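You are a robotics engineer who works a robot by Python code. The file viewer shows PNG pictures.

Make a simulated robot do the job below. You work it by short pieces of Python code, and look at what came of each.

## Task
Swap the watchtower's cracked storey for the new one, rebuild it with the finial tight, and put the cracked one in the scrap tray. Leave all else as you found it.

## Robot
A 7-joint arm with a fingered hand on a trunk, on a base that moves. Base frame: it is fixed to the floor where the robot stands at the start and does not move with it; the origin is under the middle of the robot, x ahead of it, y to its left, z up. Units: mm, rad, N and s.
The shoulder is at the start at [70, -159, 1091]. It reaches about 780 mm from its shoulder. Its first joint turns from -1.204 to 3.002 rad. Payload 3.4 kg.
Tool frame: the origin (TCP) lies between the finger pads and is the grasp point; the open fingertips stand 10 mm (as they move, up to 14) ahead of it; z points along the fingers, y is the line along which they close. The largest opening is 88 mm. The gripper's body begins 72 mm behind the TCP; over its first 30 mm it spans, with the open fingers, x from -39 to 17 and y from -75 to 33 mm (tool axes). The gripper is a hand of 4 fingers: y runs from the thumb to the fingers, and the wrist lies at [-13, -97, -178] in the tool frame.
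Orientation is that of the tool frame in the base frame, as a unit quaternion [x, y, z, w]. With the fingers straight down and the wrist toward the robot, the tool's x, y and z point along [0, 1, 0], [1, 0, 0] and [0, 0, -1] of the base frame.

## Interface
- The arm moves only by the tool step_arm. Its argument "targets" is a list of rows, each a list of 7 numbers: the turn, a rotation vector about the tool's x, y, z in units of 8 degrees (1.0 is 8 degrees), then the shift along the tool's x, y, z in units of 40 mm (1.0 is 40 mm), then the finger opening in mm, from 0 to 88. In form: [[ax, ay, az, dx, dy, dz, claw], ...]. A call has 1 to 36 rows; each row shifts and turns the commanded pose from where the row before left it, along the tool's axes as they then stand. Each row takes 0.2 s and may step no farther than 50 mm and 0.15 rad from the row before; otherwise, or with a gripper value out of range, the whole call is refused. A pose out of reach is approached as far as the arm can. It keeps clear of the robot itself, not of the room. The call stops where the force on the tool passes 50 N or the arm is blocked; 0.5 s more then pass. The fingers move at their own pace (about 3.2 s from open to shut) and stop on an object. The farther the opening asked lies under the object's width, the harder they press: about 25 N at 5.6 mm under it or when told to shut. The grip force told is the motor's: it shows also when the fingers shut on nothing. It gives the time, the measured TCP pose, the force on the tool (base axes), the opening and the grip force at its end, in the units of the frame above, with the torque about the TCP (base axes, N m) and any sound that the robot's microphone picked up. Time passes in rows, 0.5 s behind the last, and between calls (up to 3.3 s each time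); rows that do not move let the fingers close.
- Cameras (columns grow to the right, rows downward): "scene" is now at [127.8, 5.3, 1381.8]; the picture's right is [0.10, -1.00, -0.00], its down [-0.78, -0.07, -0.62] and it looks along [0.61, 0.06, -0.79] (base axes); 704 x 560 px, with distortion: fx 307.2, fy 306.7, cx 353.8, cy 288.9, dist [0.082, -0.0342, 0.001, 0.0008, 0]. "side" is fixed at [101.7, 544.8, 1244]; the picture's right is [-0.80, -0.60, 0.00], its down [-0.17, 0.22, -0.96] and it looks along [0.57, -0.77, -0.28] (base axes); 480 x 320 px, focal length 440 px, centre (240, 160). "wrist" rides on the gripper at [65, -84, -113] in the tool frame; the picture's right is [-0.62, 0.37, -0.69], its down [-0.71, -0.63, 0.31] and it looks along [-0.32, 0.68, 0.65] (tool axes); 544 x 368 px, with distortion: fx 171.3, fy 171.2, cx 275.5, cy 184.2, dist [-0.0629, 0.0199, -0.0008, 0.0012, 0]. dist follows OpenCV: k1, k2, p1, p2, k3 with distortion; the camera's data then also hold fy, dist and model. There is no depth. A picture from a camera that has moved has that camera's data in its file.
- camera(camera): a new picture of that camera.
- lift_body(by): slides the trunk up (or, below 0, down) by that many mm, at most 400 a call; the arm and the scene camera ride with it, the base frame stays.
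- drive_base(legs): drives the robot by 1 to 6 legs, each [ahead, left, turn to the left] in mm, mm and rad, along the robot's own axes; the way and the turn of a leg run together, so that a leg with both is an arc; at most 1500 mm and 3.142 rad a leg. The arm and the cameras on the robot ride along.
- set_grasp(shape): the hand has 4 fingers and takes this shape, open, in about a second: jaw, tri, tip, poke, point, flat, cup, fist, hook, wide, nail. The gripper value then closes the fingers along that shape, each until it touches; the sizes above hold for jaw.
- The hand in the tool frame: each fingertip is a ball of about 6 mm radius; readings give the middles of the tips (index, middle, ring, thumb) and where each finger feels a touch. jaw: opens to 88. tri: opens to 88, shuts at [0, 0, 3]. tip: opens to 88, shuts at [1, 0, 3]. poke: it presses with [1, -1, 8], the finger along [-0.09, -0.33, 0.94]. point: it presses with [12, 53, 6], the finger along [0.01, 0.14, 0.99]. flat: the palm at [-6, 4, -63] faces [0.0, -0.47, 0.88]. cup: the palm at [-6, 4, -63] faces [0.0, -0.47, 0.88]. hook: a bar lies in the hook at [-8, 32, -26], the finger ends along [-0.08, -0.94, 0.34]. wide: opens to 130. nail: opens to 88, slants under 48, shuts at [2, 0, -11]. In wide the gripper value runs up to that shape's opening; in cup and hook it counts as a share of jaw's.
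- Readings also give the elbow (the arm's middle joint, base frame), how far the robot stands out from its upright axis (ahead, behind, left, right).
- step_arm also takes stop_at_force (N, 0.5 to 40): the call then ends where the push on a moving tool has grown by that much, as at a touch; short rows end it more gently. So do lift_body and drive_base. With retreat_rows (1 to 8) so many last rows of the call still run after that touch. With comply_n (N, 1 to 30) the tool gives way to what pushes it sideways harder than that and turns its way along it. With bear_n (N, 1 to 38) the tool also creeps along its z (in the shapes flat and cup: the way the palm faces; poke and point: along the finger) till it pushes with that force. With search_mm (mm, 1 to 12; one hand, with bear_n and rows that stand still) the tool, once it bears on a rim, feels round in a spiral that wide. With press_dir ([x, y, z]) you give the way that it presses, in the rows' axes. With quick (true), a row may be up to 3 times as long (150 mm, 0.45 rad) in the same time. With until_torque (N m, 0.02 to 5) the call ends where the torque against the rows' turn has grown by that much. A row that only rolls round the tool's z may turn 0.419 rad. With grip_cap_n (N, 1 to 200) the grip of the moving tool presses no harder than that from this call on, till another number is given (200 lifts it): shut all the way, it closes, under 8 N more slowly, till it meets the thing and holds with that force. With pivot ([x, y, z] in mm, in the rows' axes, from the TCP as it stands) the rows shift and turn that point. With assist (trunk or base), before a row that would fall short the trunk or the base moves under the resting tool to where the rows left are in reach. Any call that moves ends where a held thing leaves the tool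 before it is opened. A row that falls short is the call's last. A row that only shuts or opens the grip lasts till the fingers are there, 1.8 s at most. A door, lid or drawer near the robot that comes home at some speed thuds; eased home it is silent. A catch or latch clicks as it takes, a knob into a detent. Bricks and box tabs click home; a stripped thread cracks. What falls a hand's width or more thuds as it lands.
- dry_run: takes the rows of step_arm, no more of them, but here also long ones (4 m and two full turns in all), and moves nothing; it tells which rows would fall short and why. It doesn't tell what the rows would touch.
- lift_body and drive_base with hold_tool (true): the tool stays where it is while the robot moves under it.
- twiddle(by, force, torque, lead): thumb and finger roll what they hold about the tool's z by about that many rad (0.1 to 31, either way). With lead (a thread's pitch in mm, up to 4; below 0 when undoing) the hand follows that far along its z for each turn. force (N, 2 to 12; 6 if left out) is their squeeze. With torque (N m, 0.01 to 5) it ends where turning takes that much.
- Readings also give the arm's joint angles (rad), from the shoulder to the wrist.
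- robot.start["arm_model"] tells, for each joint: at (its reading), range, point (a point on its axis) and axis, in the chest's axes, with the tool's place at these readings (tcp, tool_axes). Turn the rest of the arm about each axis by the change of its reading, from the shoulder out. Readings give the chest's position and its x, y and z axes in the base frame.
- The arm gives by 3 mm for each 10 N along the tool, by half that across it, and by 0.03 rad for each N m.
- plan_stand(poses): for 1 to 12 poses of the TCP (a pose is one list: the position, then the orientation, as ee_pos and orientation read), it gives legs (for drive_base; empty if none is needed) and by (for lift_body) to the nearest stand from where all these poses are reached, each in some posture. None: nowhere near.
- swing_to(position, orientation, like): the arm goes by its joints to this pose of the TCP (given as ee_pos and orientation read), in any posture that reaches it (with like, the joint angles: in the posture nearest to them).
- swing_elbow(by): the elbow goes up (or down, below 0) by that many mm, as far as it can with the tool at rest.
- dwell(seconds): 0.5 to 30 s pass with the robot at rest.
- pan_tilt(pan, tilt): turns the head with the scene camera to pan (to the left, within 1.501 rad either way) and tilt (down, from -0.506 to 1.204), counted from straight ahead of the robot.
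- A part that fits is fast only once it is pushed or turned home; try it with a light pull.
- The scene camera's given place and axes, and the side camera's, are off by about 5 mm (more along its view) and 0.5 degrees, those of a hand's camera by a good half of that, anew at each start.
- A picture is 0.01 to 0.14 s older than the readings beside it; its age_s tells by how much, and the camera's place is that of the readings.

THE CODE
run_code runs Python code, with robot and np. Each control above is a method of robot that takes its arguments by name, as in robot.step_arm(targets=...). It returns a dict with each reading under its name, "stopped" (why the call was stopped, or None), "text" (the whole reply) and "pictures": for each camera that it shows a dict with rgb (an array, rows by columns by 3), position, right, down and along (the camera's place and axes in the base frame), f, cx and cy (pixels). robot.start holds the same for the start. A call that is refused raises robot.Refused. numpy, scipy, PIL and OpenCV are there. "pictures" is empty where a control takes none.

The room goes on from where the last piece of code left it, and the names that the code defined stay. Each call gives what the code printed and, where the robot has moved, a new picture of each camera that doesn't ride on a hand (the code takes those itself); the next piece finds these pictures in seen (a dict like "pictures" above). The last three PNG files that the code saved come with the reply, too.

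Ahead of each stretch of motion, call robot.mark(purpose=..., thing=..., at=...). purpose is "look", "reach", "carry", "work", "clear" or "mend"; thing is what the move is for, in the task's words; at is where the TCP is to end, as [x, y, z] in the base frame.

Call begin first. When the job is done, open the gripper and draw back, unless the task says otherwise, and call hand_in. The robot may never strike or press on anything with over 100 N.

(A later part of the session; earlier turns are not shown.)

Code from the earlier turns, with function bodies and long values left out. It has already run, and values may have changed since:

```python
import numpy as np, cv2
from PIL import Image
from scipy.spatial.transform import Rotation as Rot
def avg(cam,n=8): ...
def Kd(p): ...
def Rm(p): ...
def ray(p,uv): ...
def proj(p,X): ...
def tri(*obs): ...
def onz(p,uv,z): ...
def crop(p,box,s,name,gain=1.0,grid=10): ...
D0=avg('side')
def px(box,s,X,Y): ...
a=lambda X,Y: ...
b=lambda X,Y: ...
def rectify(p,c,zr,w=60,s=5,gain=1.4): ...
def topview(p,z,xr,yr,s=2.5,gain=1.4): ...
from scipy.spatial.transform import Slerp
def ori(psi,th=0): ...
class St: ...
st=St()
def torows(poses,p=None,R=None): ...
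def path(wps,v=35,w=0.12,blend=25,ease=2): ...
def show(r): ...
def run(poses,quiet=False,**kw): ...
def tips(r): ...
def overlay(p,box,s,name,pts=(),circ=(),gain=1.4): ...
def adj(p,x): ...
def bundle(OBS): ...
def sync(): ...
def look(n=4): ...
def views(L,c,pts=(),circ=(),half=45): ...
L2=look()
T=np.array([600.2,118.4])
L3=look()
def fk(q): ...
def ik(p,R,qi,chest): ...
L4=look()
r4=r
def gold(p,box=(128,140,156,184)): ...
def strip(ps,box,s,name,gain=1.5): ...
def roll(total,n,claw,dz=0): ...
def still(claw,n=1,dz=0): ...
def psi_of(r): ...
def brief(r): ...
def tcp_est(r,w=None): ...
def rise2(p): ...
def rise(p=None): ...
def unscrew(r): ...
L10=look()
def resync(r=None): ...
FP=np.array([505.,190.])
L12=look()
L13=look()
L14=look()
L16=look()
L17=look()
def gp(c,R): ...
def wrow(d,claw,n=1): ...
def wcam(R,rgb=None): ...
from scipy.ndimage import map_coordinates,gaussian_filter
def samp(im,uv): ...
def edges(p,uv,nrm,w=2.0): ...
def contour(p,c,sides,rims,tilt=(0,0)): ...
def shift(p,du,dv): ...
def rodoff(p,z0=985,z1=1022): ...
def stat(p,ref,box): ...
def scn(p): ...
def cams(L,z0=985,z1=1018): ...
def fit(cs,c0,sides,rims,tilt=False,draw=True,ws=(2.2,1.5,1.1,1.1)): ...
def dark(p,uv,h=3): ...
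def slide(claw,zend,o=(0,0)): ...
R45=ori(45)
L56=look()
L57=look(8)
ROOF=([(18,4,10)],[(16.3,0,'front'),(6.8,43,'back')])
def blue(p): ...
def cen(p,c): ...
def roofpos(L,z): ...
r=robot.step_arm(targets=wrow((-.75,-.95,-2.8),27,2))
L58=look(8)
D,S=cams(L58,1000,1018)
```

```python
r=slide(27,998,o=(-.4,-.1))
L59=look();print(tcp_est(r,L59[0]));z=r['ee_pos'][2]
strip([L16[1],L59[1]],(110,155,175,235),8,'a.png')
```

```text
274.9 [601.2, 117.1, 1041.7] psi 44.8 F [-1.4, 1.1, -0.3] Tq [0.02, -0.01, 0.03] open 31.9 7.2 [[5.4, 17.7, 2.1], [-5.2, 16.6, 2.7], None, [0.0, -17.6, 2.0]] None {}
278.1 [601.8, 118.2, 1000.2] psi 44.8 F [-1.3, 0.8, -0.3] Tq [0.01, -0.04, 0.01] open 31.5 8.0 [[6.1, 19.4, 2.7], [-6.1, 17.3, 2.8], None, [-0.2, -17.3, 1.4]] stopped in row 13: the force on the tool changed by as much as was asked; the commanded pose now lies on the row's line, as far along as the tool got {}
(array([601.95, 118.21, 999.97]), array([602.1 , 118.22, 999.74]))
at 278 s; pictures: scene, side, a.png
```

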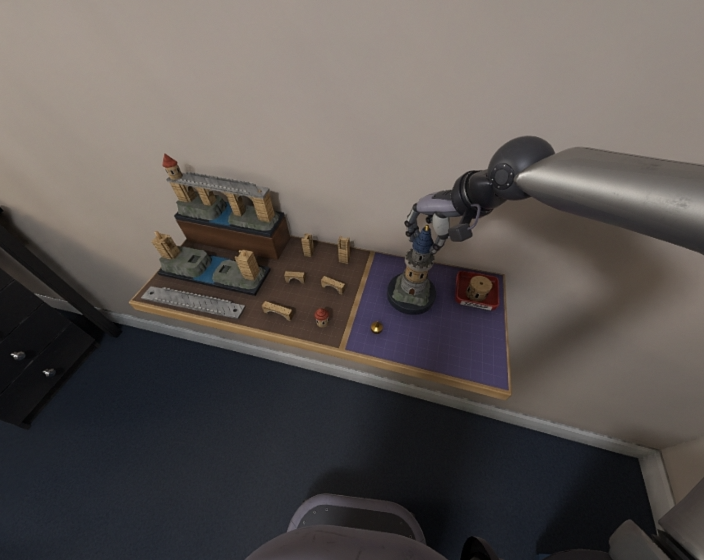

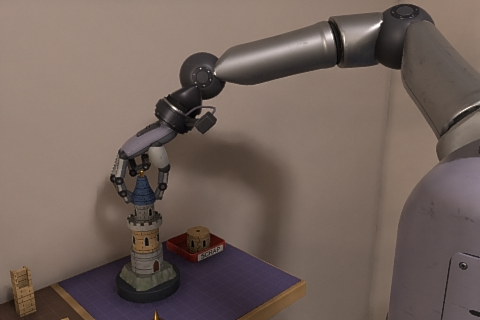

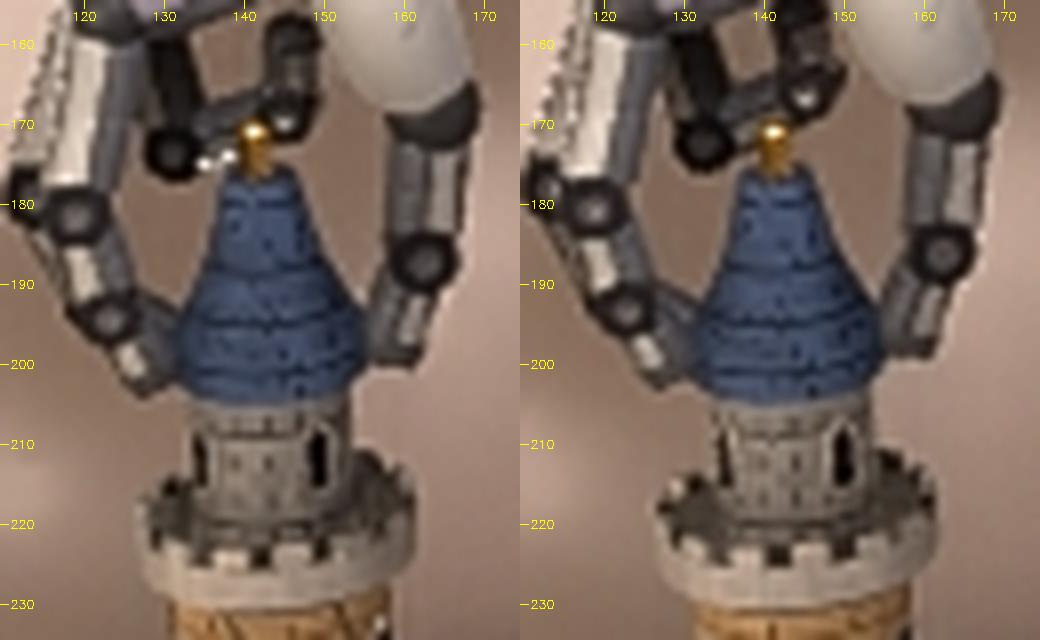

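```python
robot.mark(purpose='clear',thing='roof',at=[602,118,1066])
resync()
r=run([(st.p,st.R,47)],quiet=True);brief(r)
Fp=onz(L13[0],(257.5,220.8),845+32);print(Fp);Fp=(Fp[:2]+FP)/2
R55=ori(55)
robot.mark(purpose='reach',thing='finial',at=[float(Fp[0]),float(Fp[1]),852.5])
r=run(path([((st.p[0],st.p[1],1070),None,48),((540,165,1060),R55,44),((*Fp,970),None,40),((*Fp,880),None,38)],v=32,blend=22,ease=3),quiet=True);brief(r)
L60=look();print(tcp_est(r,L60[0]))
strip([L3[0],L12[0],L60[0]],(225,185,305,250),5,'a.png',1.6)
crop(L60[0],(230,195,290,245),14,'b.png',1.6)
```

```text
279.4 [602.3, 115.9, 998.8] psi 44.8 F [-0.48, 0.36, 0.41] Tq [-0.01, 0.03, 0.01] open 46.5 0.1 None None {}
[507.87 189.01 877.  ]
283.0 [505.3, 186.1, 880.0] psi 55.1 F [0.0, 0.1, -0.3] Tq [0.02, 0.01, 0.0] open 39.1 0.1 None None {}
(array([504.95, 186.1 , 880.05]), array([504.6 , 186.11, 880.1 ]))
at 283 s; pictures: scene, side, a.png, b.png
```

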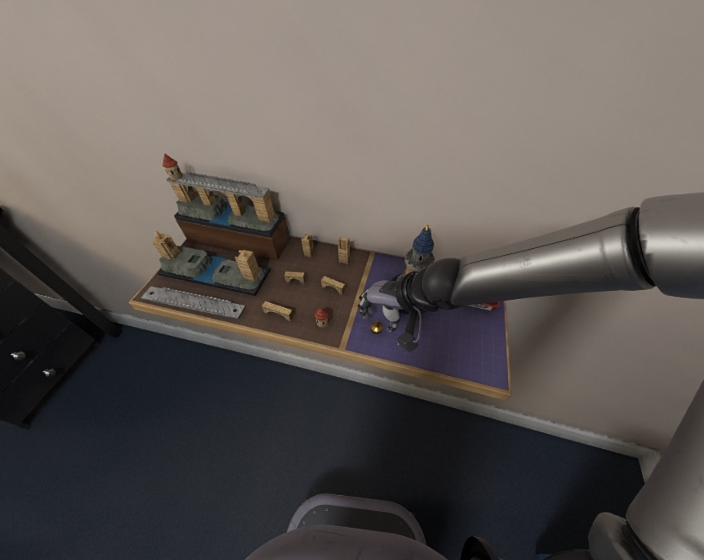

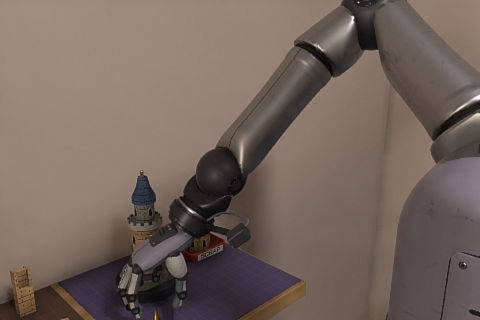

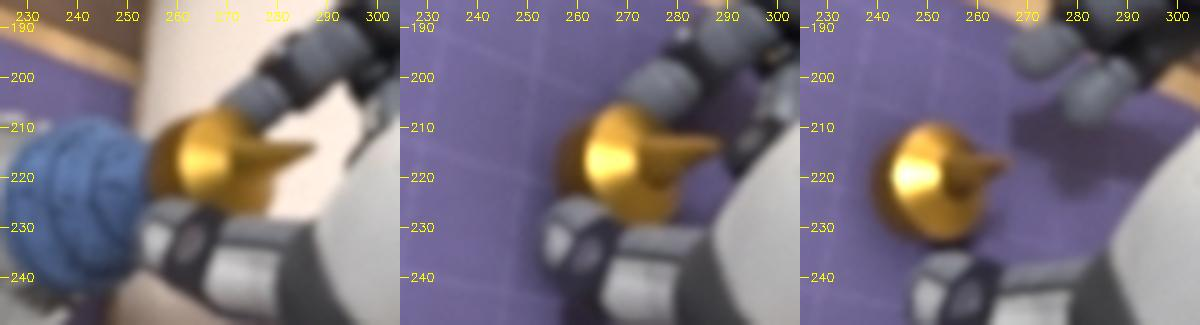

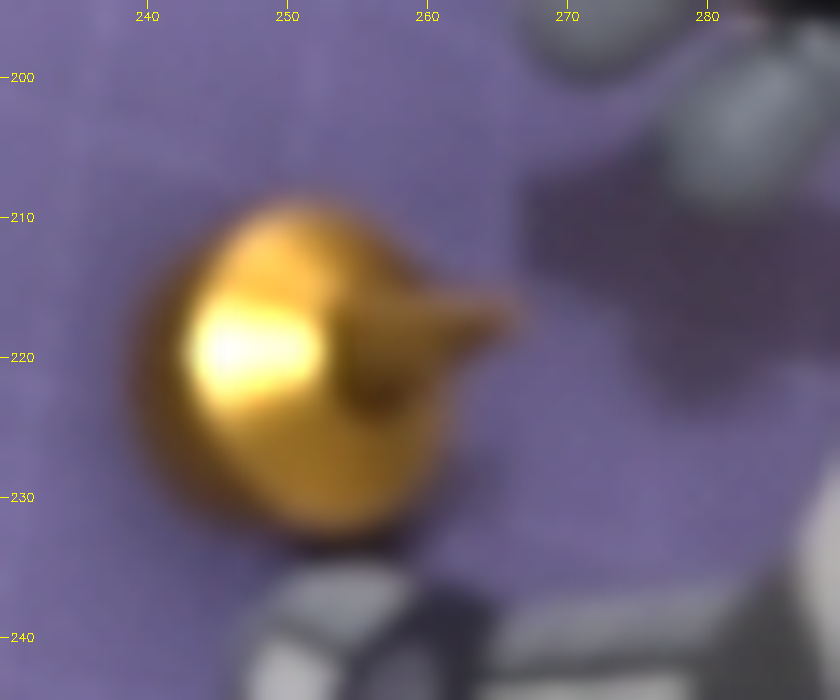

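```python
ref=onz(wcam(R55),(287.5,213.7),25.8);d=onz(wcam(R55),(266.8,217),-3)-ref;print(ref,d);d[2]=852.8-880.05
resync()
r=run(path([(st.p+d,R55,31)],v=9),quiet=True);brief(r)
L61=look();print(tcp_est(r,L61[0]),r['fingertips'])
strip([L3[0],L12[0],L61[0]],(240,190,300,245),7,'a.png',1.6)
```

```text
[-0.32 -1.62 25.8 ] [  3.26   2.82 -28.8 ]
284.8 [510.0, 190.5, 853.0] psi 54.8 F [0.4, -0.1, -0.5] Tq [-0.03, 0.01, 0.01] open 30.5 0.0 None None {}
(array([509.59, 189.78, 852.57]), array([509.17, 189.06, 852.14])) [[7.5, 21.6, 4.0], [-6.8, 20.7, 2.4], [-21.7, -5.9, -47.0], [0.8, -22.8, 2.6]]
at 285 s; pictures: scene, side, a.png
```

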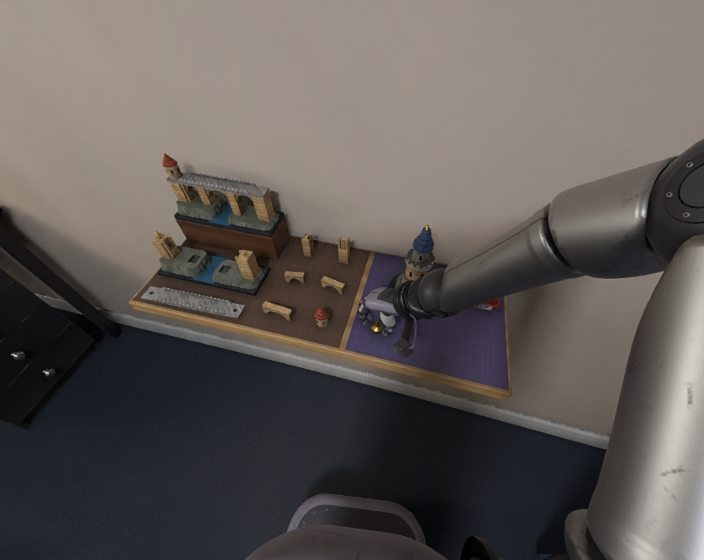

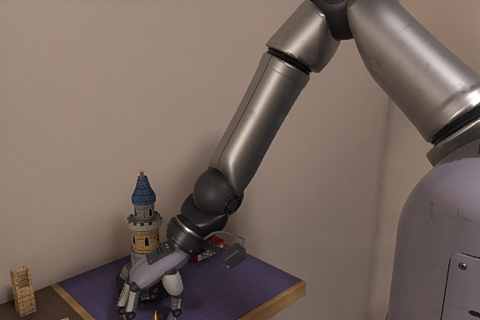

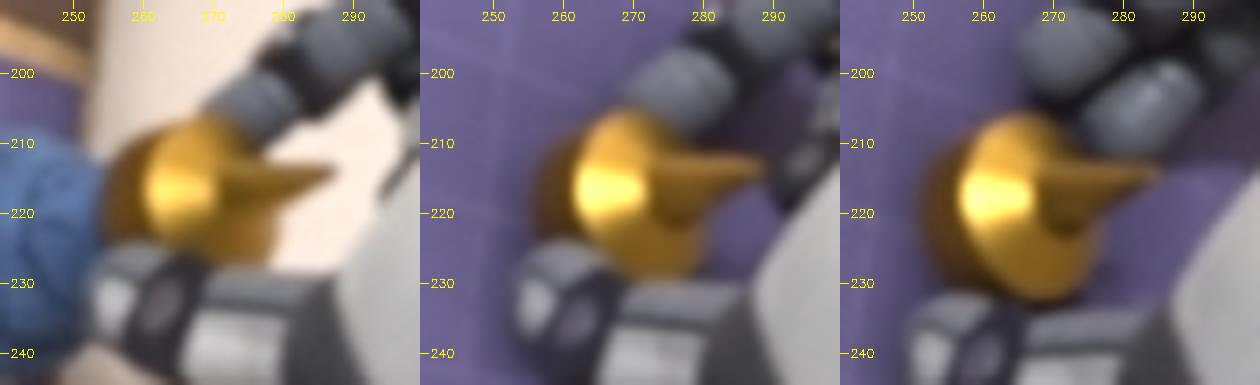

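```python
d=onz(wcam(R55),(285,214.7),24.4)-ref;d[2]=0;print(d)
r=robot.step_arm(targets=wrow(d*.7,27)+still(12,3));brief(r);st.g=12;print(r['fingertips'])
L62=look()
assert r.get('touch') and sum(t is not None for t in r['touch'])==3 and r['opening']<22
robot.mark(purpose='carry',thing='finial',at=[601,119,1046])
resync();R87=ori(87)
r=run(path([((st.p[0],st.p[1],950),R55,None),((550,160,1066),ori(75),None),((601,119,1072),R87,None),((601,119,1058),None,None)],v=26,blend=30,ease=3),quiet=True);brief(r)
L63=look(8);print(tcp_est(r,L63[0]));z=tcp_est(r,L63[0])[0][2]
D=shift(L63[1],.1,0);S=shift(scn(L63[2]),0,.3)
views((D,S),(*T,1050),[],[((*T,z-7),11),((*T,z+2),11),((*T,z+24.5),.3),((*T,1041),3),((*T,1033),7)],half=35)
strip([L3[0],L62[0],L63[0]],(240,190,300,245),7,'c.png',1.6)
```

```text
[-1.52 -0.71  0.  ]
286.6 [507.9, 188.8, 851.6] psi 54.8 F [-0.09, 0.09, 0.09] Tq [-0.01, 0.02, 0.02] open 19.0 8.1 [[5.9, 12.0, 2.9], [-4.3, 10.7, 2.0], None, [0.5, -10.7, 2.6]] None {}
[[6.8, 15.4, 3.6], [-6.9, 14.5, 1.2], [-21.5, -6.1, -51.8], [-0.2, -14.4, 1.6]]
290.2 [602.4, 119.7, 1058.2] psi 87.1 F [0.2, -0.2, -0.4] Tq [-0.01, 0.01, 0.0] open 19.0 8.2 [[5.9, 11.1, 2.7], [-4.9, 10.3, 1.9], None, [0.7, -11.7, 2.2]] None {}
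(array([ 602.35,  119.42, 1058.42]), array([ 602.3 ,  119.15, 1058.64]))
a (116, 141, 164, 189) 18
b (407, 199, 449, 241) 21
at 290 s; pictures: scene, side, a.png, b.png, c.png
```

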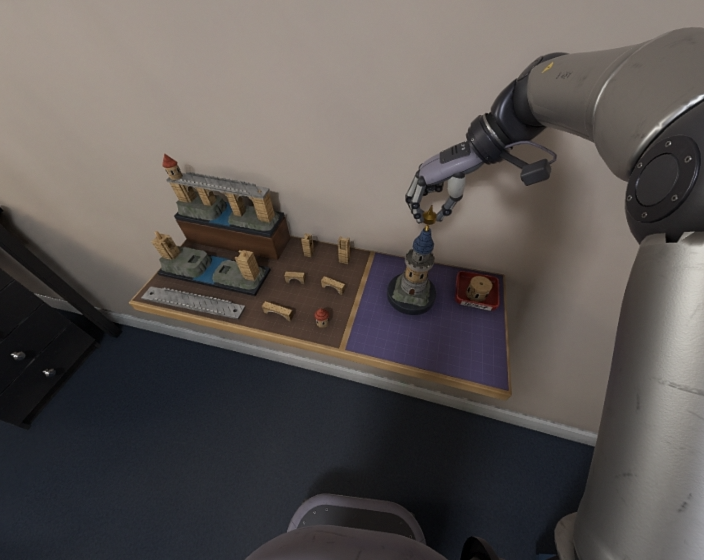

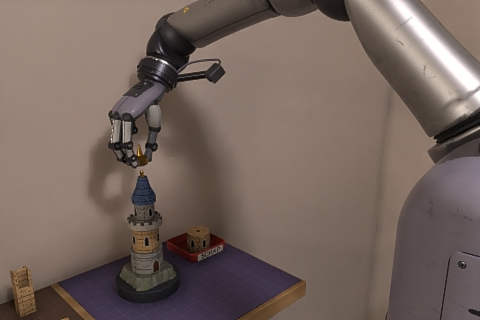

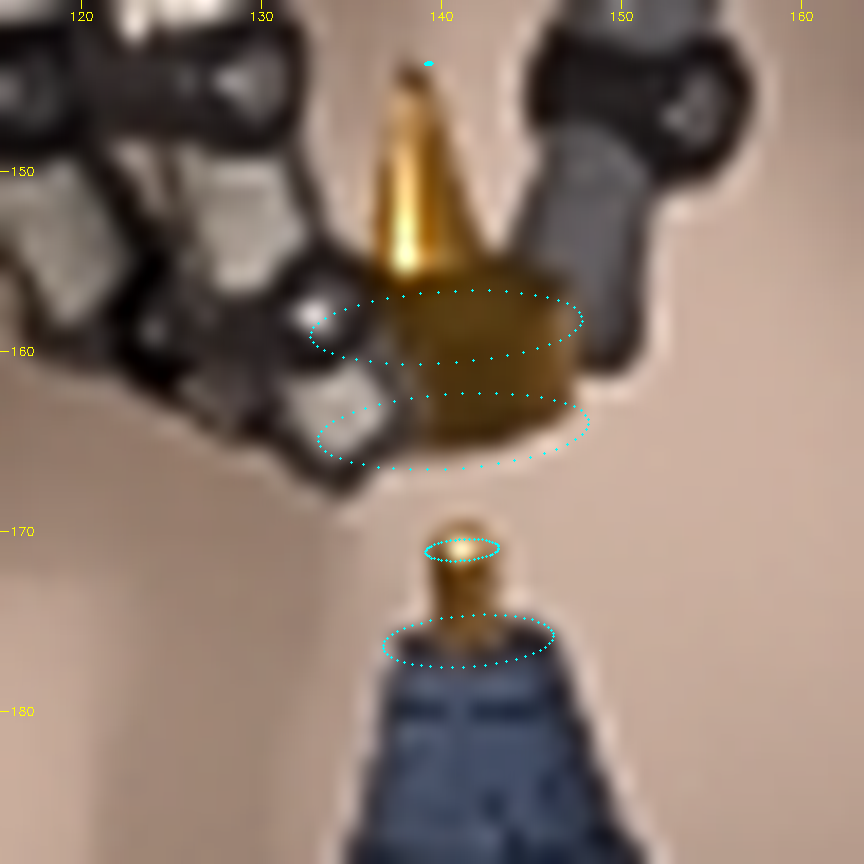

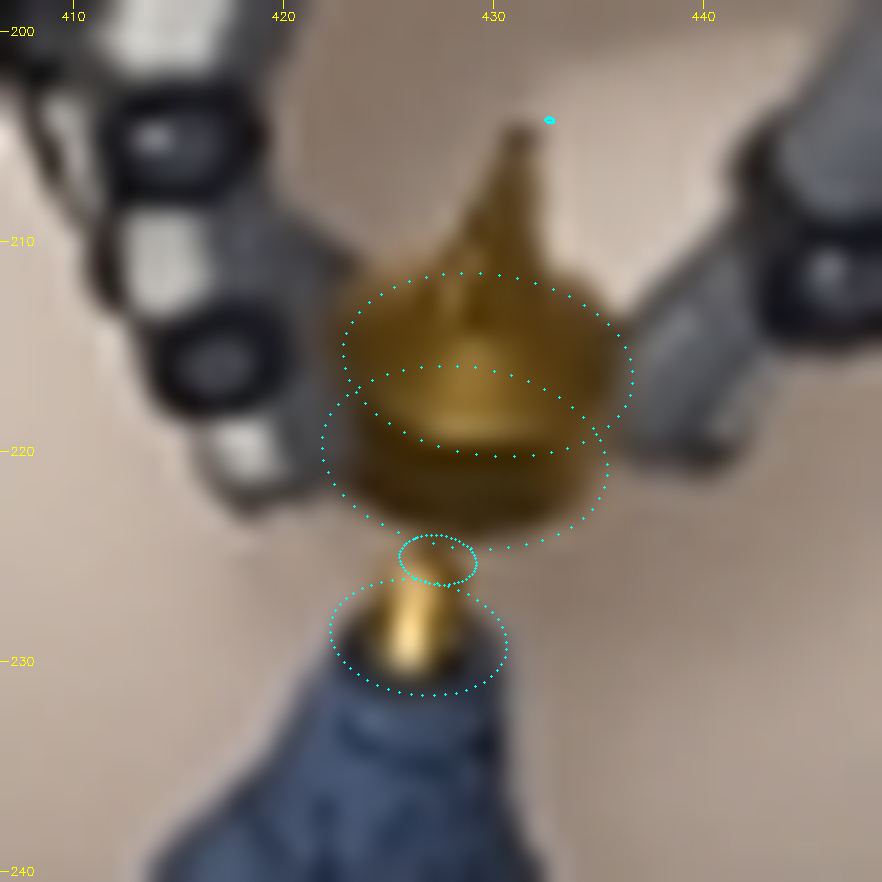

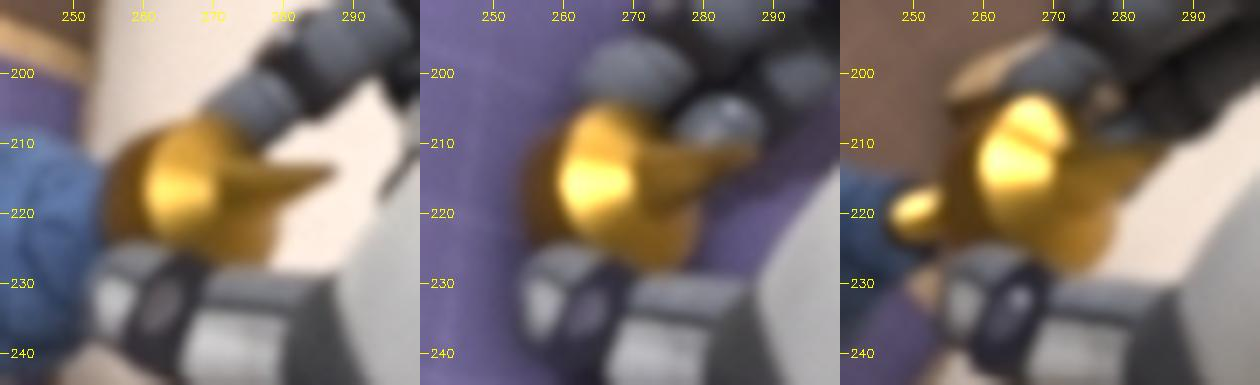

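```python
print(r['joint angles'],r['elbow'],{k:r[k] for k in r if 'allow' in k})
print(robot.dry_run(targets=still(12,1,12)+roll(2.1,11,12))['text'])
def finover(p,c,tilt,half,s,gain=1.7,extra=()):
    uv=proj(p,np.array(c)+[0,0,10])[0].astype(int);box=(uv[0]-half,uv[1]-half,uv[0]+half,uv[1]+half);crop(p,box,s,'t.jpg',gain);im=np.array(Image.open('t.jpg'))
    Rt=Rot.from_rotvec(np.radians([*tilt,0]));an=np.linspace(0,6.283,30,endpoint=False)
    for r_,h_ in((11,0),(11,9.3),(4.2,13.5),(.8,32)):
        X=Rt.apply(np.stack([r_*np.cos(an),r_*np.sin(an),0*an+h_],1))+c
        for u in (proj(p,X)-box[:2]+.5)*s:cv2.circle(im,(int(u[0]),int(u[1])),1,(0,255,255),-1)
    for c_,r_ in extra:
        for u in (proj(p,np.stack([r_*np.cos(an),r_*np.sin(an),0*an],1)+c_)-box[:2]+.5)*s:cv2.circle(im,(int(u[0]),int(u[1])),1,(255,0,255),-1)
    return im
def fcams(L,r_):
    D=shift(L[1],.1,0);S=shift(scn(L[2]),0,.3)
    S=shift(S,*(cen(S,(*T,1006))-cen(Sref,(*T,1006))-[S['cx']-Sref['cx'],S['cy']-Sref['cy']]))
    W=wcam(Rot.from_quat(r_['orientation']),L[0]['rgb']);W['position']=W['position']+tcp_est(r_,L[0])[0];return D,S,W
Sref=shift(scn(L14[2]),0,.3)
def fshow(cs,c,tilt,name):
    ex=[((*T,1032.5),6.5),((*T,997),18.3)]
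    Image.fromarray(np.hstack([finover(cs[0],c,tilt,20,12,extra=ex),finover(cs[1],c,tilt,20,12,extra=ex),finover(cs[2],c,tilt,30,8,extra=ex+[((*T,1041),3)])])).save(name)
fshow(fcams(L4,r4),(*T,1034),(0,0),'a.png')
cs=fcams(L63,r);r63=r
fshow(cs,(T[0]+1.2,T[1]+.7,1052.2),(0,0),'b.png')
```

```text
[2.492, 0.012, -0.04, 1.234, -2.457, 1.318, 1.381] [325.4, 40.0, 1302.8] {"joints allow a turn about the tool's z of": [1.047, -0.873]}
would fall short: row 10, 11, 12 (row 10: the arm would meet the robot's body; short by 0.0 mm and 0.244 rad; another posture of the arm reaches the last pose; with assist the robot looks for a place from which the rows are in reach)
fingertips at the last pose, as now bent (base frame): [[619.0, 118.0, 1043.0], [609.0, 107.0, 1044.0], [586.0, 105.0, 1101.0], [589.0, 128.0, 1044.0]]
at 290 s; pictures: scene, side, a.png, b.png
```

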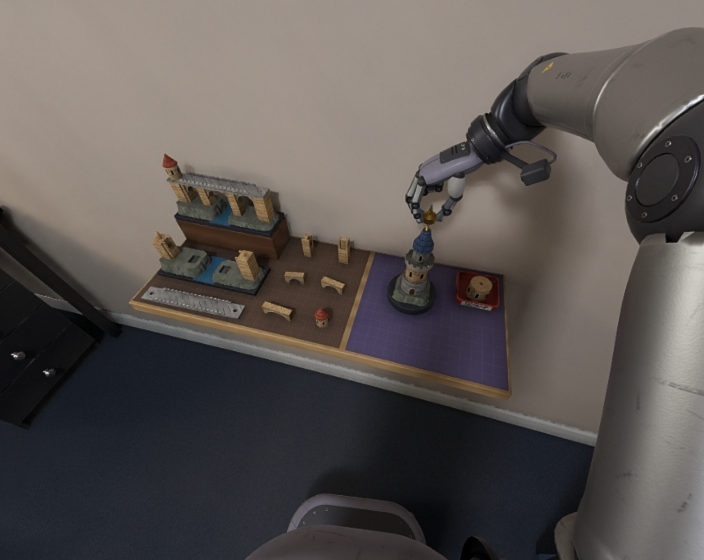

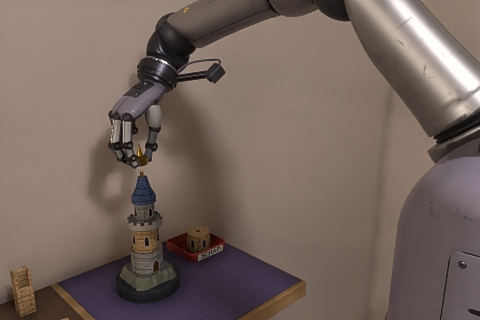

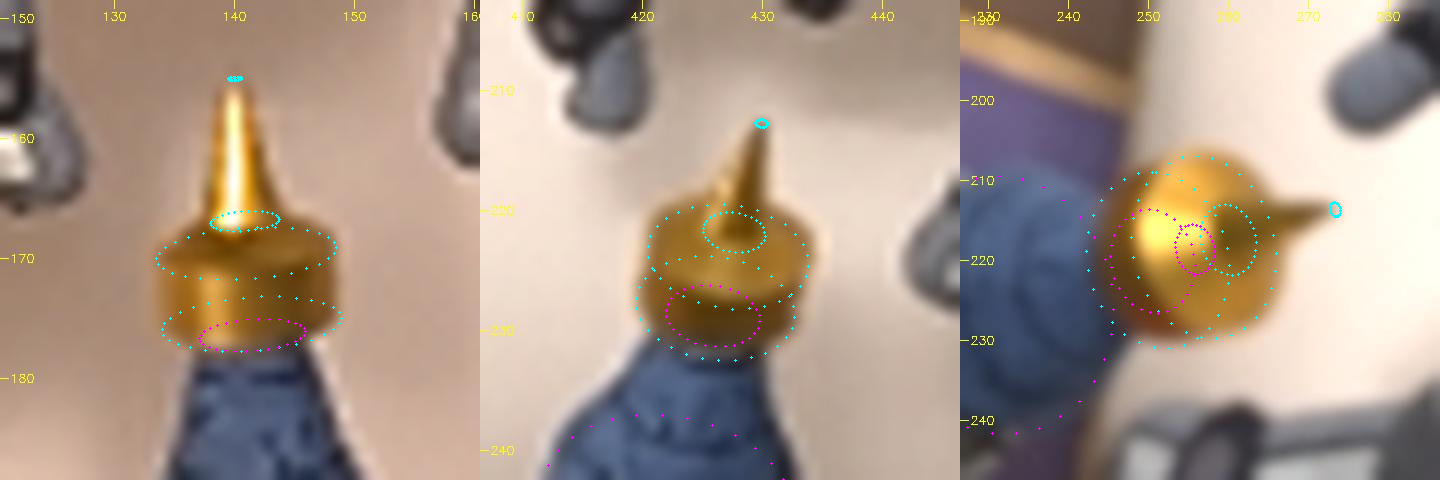

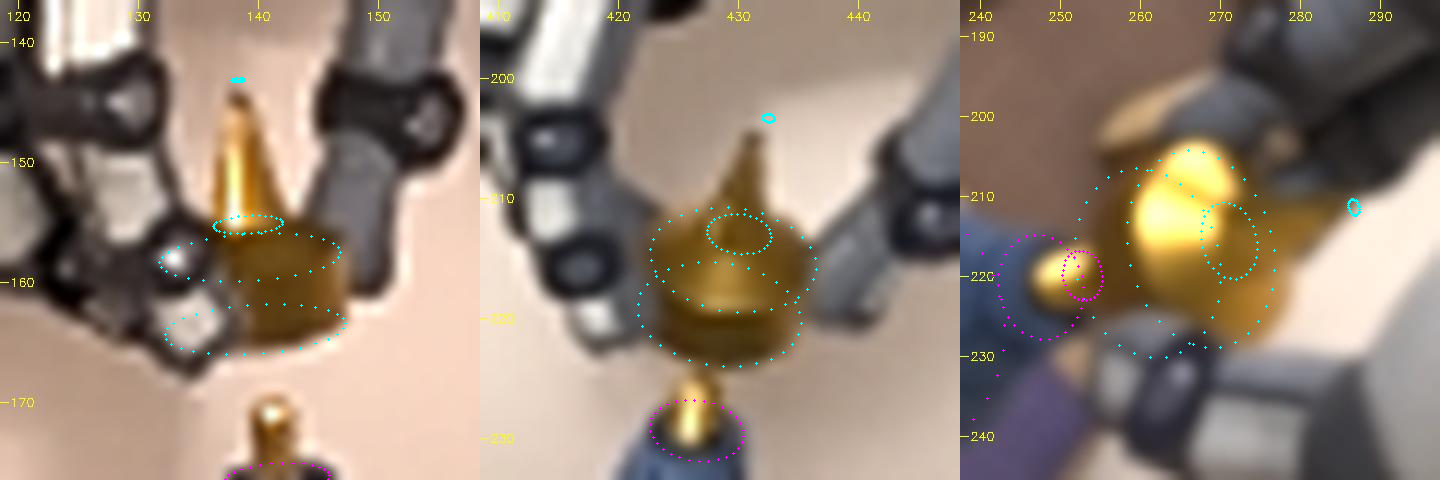

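```python
q=np.array(r['joint angles']);ch=np.array(r['chest position'])
for psi in(97,87,70,55,40,25,10,0,-10):
    q,e=ik(np.array([601,119,1043]),ori(psi),q,ch);P_=fk(q)[2]+ch;print(psi,q,round(e,3),P_[3],P_[5])
for tot in(1.3,1.45,1.6,1.7):
    print(tot,robot.dry_run(targets=still(12,1,15)+roll(tot,9,12)+roll(-tot-.15,8,12)+roll(tot+.15,9,12))['text'].split('\n')[0])
```

```text
97 [ 2.41  0.03 -0.01  1.16 -2.51  1.41  1.26] 0.0 [ 338.72   32.9  1284.43] [ 625.34   24.39 1220.89]
87 [ 2.48  0.02 -0.04  1.27 -2.45  1.28  1.35] 0.0 [ 325.53   35.82 1298.05] [ 608.56   21.6  1220.89]
70 [ 2.58 -0.03 -0.09  1.45 -2.34  1.08  1.49] 0.0 [ 303.34   47.79 1317.21] [ 579.75   23.65 1220.89]
55 [ 2.66 -0.09 -0.12  1.58 -2.24  0.92  1.63] 0.0 [ 284.84   65.47 1329.31] [ 555.79   32.4  1220.89]
40 [ 2.73 -0.19 -0.15  1.69 -2.15  0.78  1.8 ] 0.0 [ 268.13   90.48 1335.79] [ 534.92   47.05 1220.89]
25 [ 2.77 -0.3  -0.17  1.76 -2.09  0.66  2.01] 0.0 [ 253.69  121.31 1335.44] [ 518.54   66.61 1220.89]
10 [ 2.82 -0.3  -0.08  1.8  -2.34  0.48  2.47] 0.0 [ 241.67  123.68 1340.42] [ 507.77   89.7  1220.87]
0 [ 2.84 -0.3  -0.02  1.81 -2.63  0.42  2.9 ] 0.002 [ 237.16  125.18 1341.9 ] [ 504.05  105.94 1220.81]
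-10 [ 2.86 -0.3  -0.03  1.86 -2.52  0.36  2.9 ] 0.125 [ 233.39  124.91 1343.57] [ 496.35   98.89 1215.38]
1.3 every row is in reach
1.45 would fall short: row 10, 27 (row 10: the arm would meet the robot's body; short by 0.0 mm and 0.087 rad; another posture of the arm reaches the last pose; with assist the robot looks for a place from which the rows are in reach)
1.6 would fall short: row 10, 27 (row 10: the arm would meet the robot's body; short by 0.0 mm and 0.052 rad; another posture of the arm reaches the last pose; with assist the robot looks for a place from which the rows are in reach)
1.7 would fall short: row 9, 10, 26, 27 (row 9: the arm would meet the robot's body; short by 0.0 mm and 0.052 rad; another posture of the arm reaches the last pose; with assist the robot looks for a place from which the rows are in reach)
at 290 s; pictures: scene, side
```

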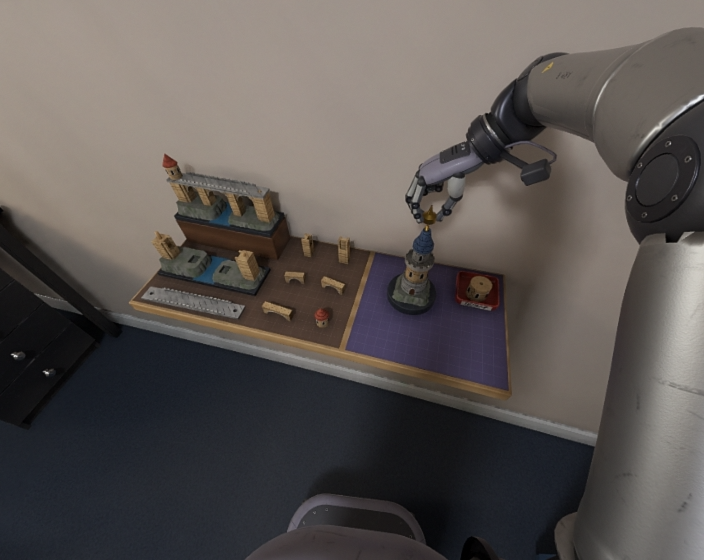

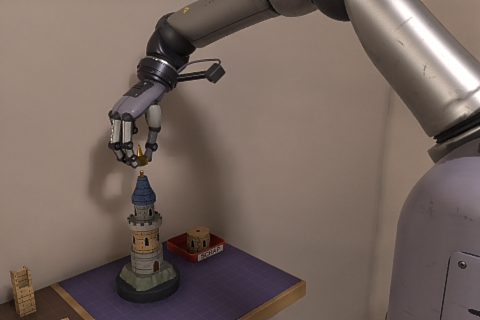

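```python
resync()
Rc=Rot.from_rotvec(np.radians([2.6,1.2,0]))*st.R
p0=st.p.copy()
r=run([(p0+[-.35,-.7,-3],Slerp([0,1],Rot.concatenate([st.R,Rc]))(.5),12),(p0+[-.7,-1.4,-6],Rc,12)],quiet=True);brief(r)
L64=look(8);print(tcp_est(r,L64[0]));cs=fcams(L64,r)
fshow(cs,(T[0],T[1],1046),(0,0),'b.png')
```

```text
290.9 [602.5, 118.1, 1053.3] psi 87.1 F [0.8, -0.4, -0.6] Tq [0.0, -0.01, 0.02] open 19.1 7.8 [[5.9, 11.4, 2.6], [-5.3, 10.4, 1.9], None, [1.7, -10.9, 1.0]] None {}
(array([ 601.68,  118.69, 1053.29]), array([ 600.86,  119.28, 1053.29]))
at 291 s; pictures: scene, side, b.png
```

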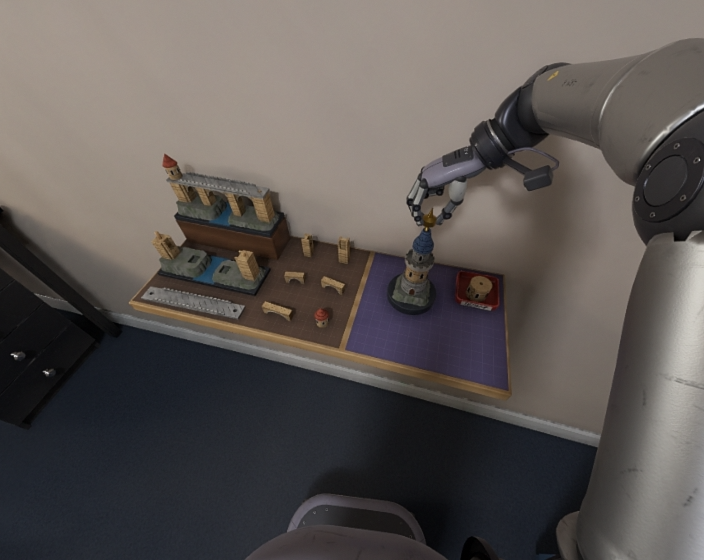

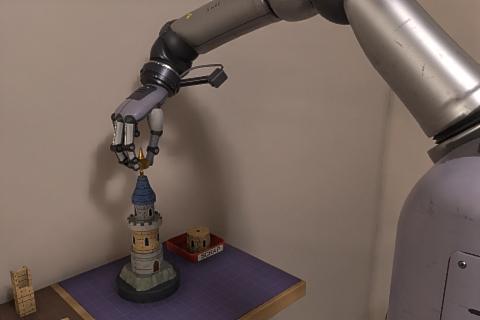

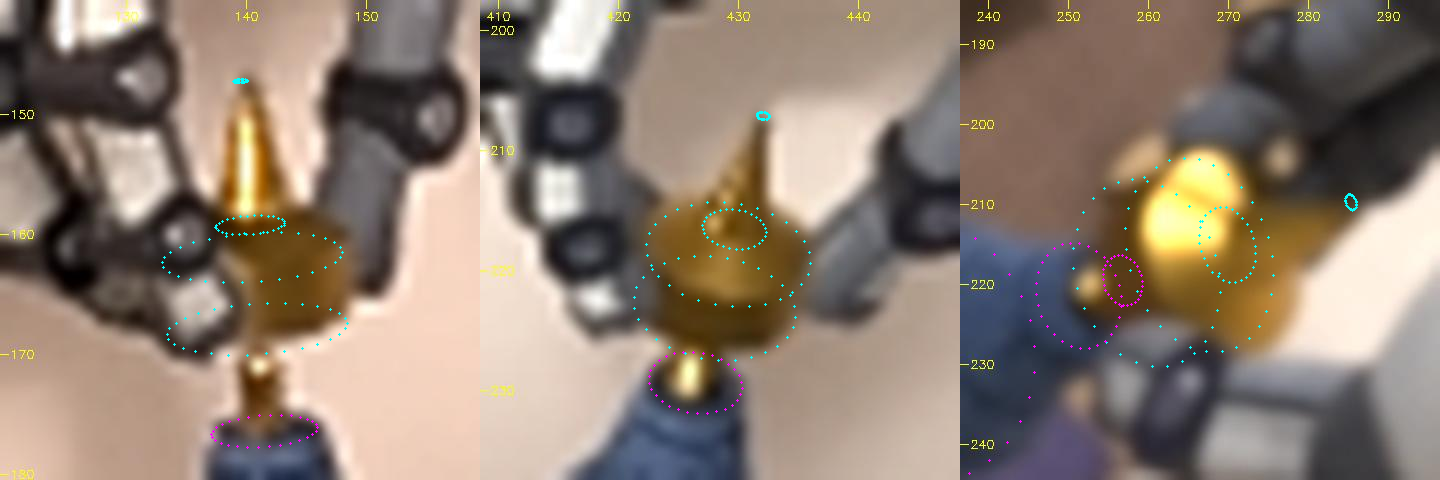

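```python
r=robot.step_arm(targets=wrow((.5,.1,-1.5),12)+wrow((0,0,-1.5),12,8),stop_at_force=3);brief(r)
L65=look(8);print(tcp_est(r,L65[0]));cs=fcams(L65,r)
fshow(cs,(T[0],T[1],1038.5),(0,0),'b.png')
```

```text
292.9 [601.8, 119.3, 1044.5] psi 87.1 F [0.2, 2.1, -2.7] Tq [0.01, 0.01, -0.02] open 17.8 8.6 [[5.9, 11.5, 2.7], [-4.9, 9.7, 1.7], None, [1.8, -10.8, 1.3]] stopped in row 7: the force on the tool changed by as much as was asked; the commanded pose now lies on the row's line, as far along as the tool got {}
(array([ 601.53,  119.69, 1044.94]), array([ 601.26,  120.08, 1045.39]))
at 293 s; pictures: scene, side, b.png
```

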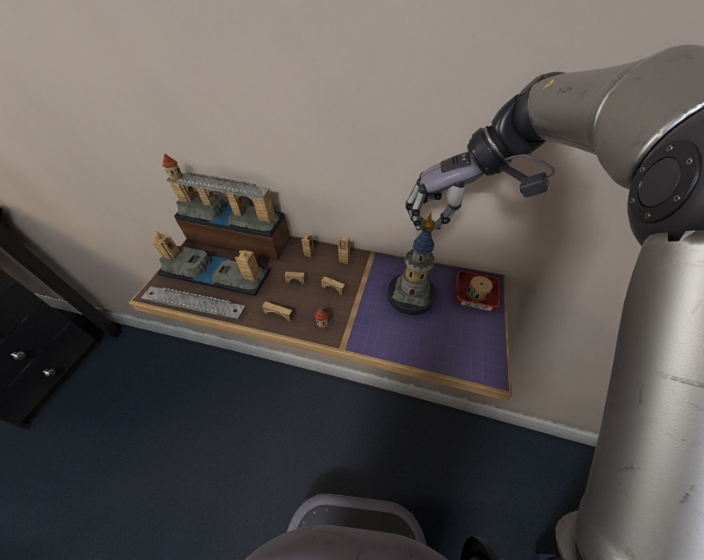

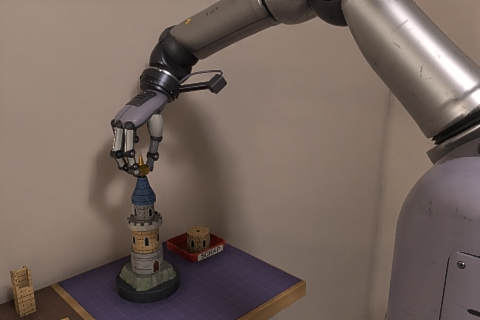

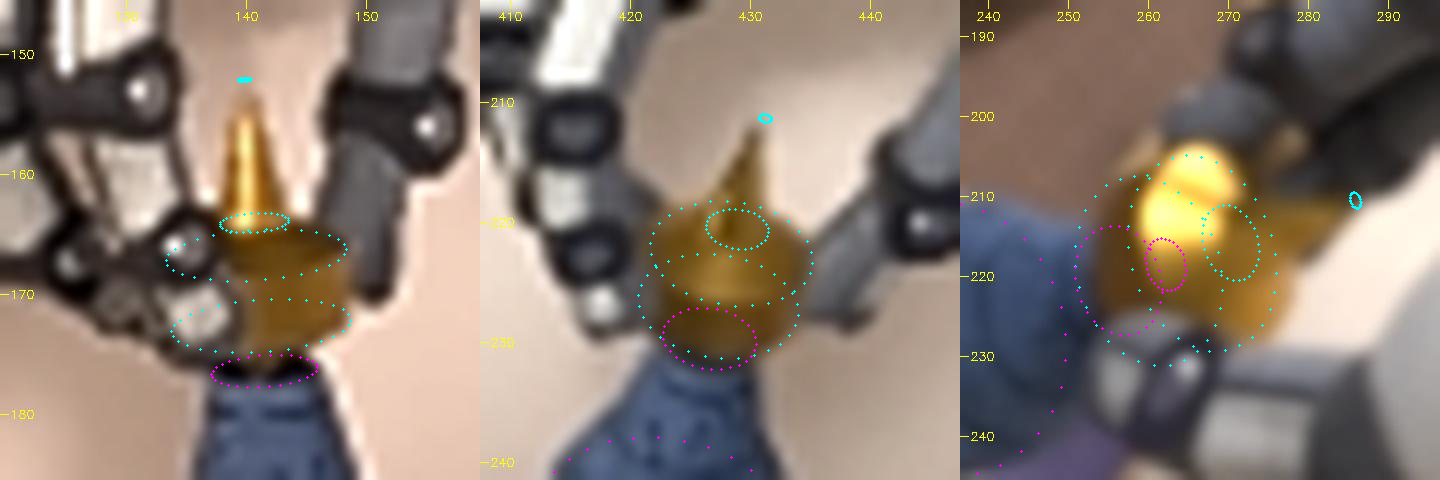

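```python
robot.mark(purpose='work',thing='finial',at=[601.5,119.5,1040.5])
resync()
def ease(n):
    k=np.arange(n);sp=np.minimum(1,np.minimum(k+1,n-k)/2.);return np.cumsum(sp)/sp.sum()
p0=st.p+[0,.25,-1.2];Ra=st.R
r=run([(p0,Ra,12)]+[(p0+[0,0,-.2*s],Rot.from_rotvec([0,0,-1.22*s])*Ra,12) for s in ease(11)],quiet=True,until_torque=.12);brief(r);print(r['text'])
L66=look(8);print(tcp_est(r,L66[0]));cs=fcams(L66,r)
fshow(cs,(T[0],T[1],1038),(0,0),'b.png')
```

```text
295.7 [602.2, 118.3, 1043.9] psi 17.2 F [-1.3, -0.2, -0.9] Tq [0.0, 0.01, 0.0] open 17.4 7.6 [[6.0, 10.2, 2.4], [-4.8, 9.1, 3.0], None, [1.3, -11.9, 2.3]] None {}
time: 295.7
ee_pos: [602.2, 118.3, 1043.9]
orientation: [0.593, 0.805, 0.023, 0.001]
force: [-1.3, -0.2, -0.9]
ft_torque: [0.0, 0.01, 0.0]
opening: 17.4
grip_force: 7.6
shape: tri
fingertips: [[8.3, 13.6, 3.3], [-7.4, 12.7, 3.5], [-22.0, -3.5, -54.8], [0.2, -16.3, 2.2]]
touch: [[6.0, 10.2, 2.4], [-4.8, 9.1, 3.0], -, [1.3, -11.9, 2.3]]
joint angles: [2.819, -0.281, -0.11, 1.819, -2.107, 0.536, 2.138]
elbow: [243.9, 116.7, 1338.5]
joints allow a turn about the tool's z of: [0.0, -2.269]
trunk travel left (down, up): [-717.0, 123.0]
robot x, y, heading: [61.6, 198.8, -0.005]
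stands out: [588.0, 245.0, 261.0, 260.0]
chest position: [61.1, 199.8, 1093.3]
chest axes: [[1.0, -0.0031, -0.0003], [0.0031, 1.0, 0.0008], [0.0003, -0.0008, 1.0]]
head pan, tilt: [0.096, 0.906]
(array([ 601.08,  118.22, 1043.92]), array([ 599.95,  118.14, 1043.94]))
at 296 s; pictures: scene, side, b.png
```

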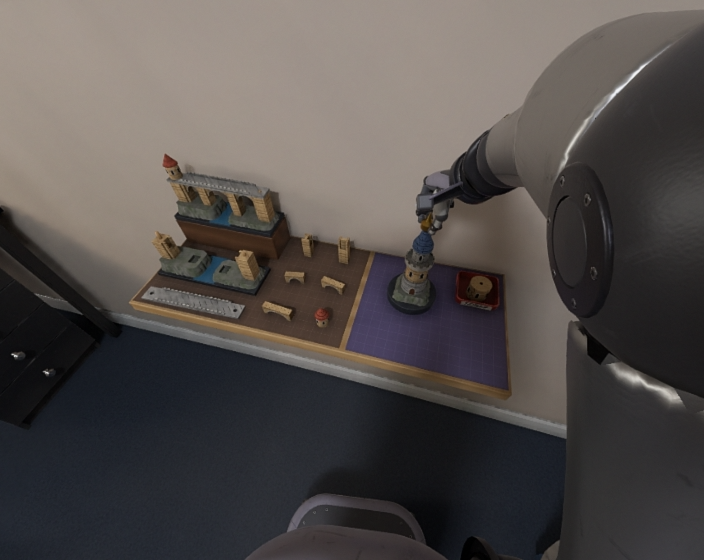

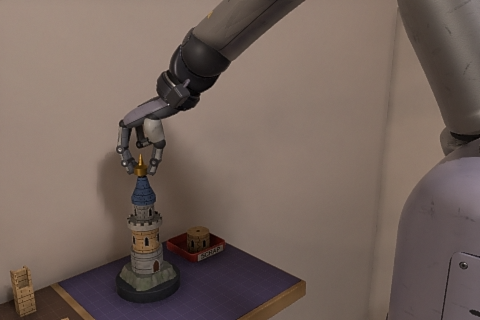

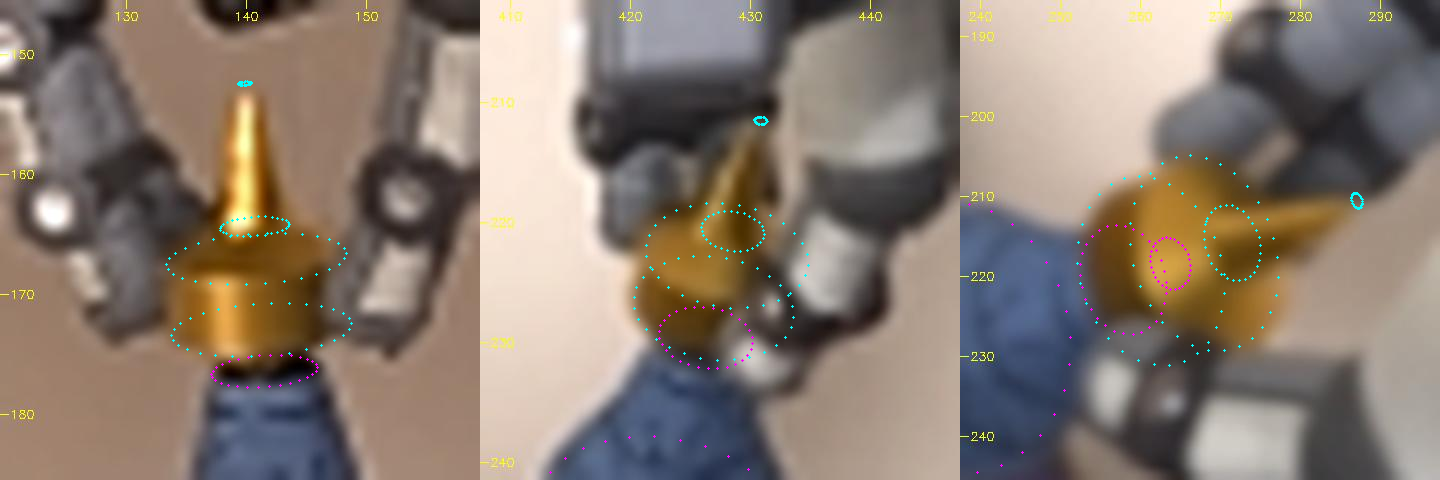

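```python
def fh(p=None):
    p=avg('side',6) if p is None else p
    g=p['rgb'][150:180,139:141].astype(float).mean((1,2));i=int(np.argmax(g[8:]))+8;hi=g[i];
    j=i
    lo=g[i:i+10].min()
    while g[j+1]>(hi+lo)/2:j+=1
    return 150+j+(g[j]-(hi+lo)/2)/(g[j]-g[j+1])
print('ref',fh(D0),fh(L2[1]),fh(L4[1]),'now',fh(L66[1]),rise(L66[1]))
on=1.22;CX=np.array([601.0,118.9])
def screw(r,ut=.12,n=8):
    resync(r);z=1040.0+max(0,3.9-on/6.283);F=np.array(r['force'])
    p1=np.r_[st.p[:2]+.4*(CX-st.p[:2])+.06*F[:2],st.p[2]+.7*(z-st.p[2])];p0=st.p.copy()
    sl=Slerp([0,1],Rot.concatenate([st.R,ori(96)]))
    r=run([(p0,st.R,30)]+[(p0+(p1-p0)*s,sl(s),30) for s in ease(11)]+[(p1,ori(96),12)],quiet=True) if abs(st.R.apply([0,0,1])[2])<.9997 else robot.step_arm(targets=wrow(p1-p0,30)+roll(-np.radians(96-psi_of(r)),6,30)+still(12))
    if r['stopped']:brief(r);return r
    r=robot.step_arm(targets=roll(1.38,n,12,dz=.25),until_torque=ut);brief(r);return r
for i in range(3):
    r=screw(r);on+=1.38;p=avg('side',6);print('   on %.1f'%on,'fh %.2f'%fh(p),'rise %.2f'%rise(p),r['joint angles'])
    if r['stopped']:break
L67=look(8);cs=fcams(L67,r)
fshow(cs,(T[0],T[1],1037),(0,0),'b.png')
```

```text
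ref 167.55817875210792 167.60323574730356 167.60269865067465 now 164.77597402597402 4.063597122302171
303.2 [600.3, 118.8, 1044.1] psi 16.6 F [-0.9, -1.2, 0.0] Tq [0.01, -0.01, 0.01] open 16.2 5.4 [[6.4, 10.2, 3.6], [-5.1, 10.2, 3.1], None, [0.2, -11.0, 1.7]] None {}
   on 2.6 fh 165.17 rise 4.03 [2.813, -0.307, -0.112, 1.791, -2.196, 0.553, 2.241]
309.5 [601.0, 117.9, 1042.6] psi 17.2 F [-1.4, -0.9, 0.1] Tq [0.03, 0.0, 0.04] open 15.1 7.9 [[7.8, 10.1, 3.8], [-5.6, 9.7, 3.0], None, [-1.8, -10.7, 1.8]] None {}
   on 4.0 fh 165.60 rise 3.79 [2.808, -0.3, -0.11, 1.787, -2.201, 0.559, 2.232]
315.7 [599.6, 118.9, 1042.6] psi 16.7 F [-0.1, -1.9, -1.2] Tq [0.02, -0.02, 0.03] open 17.0 7.8 [[5.1, 10.5, 3.4], [-4.9, 11.0, 2.4], None, [-0.3, -11.0, 1.8]] None {}
   on 5.4 fh 165.61 rise 3.40 [2.815, -0.307, -0.108, 1.796, -2.199, 0.548, 2.243]
at 316 s; pictures: scene, side, b.png
```

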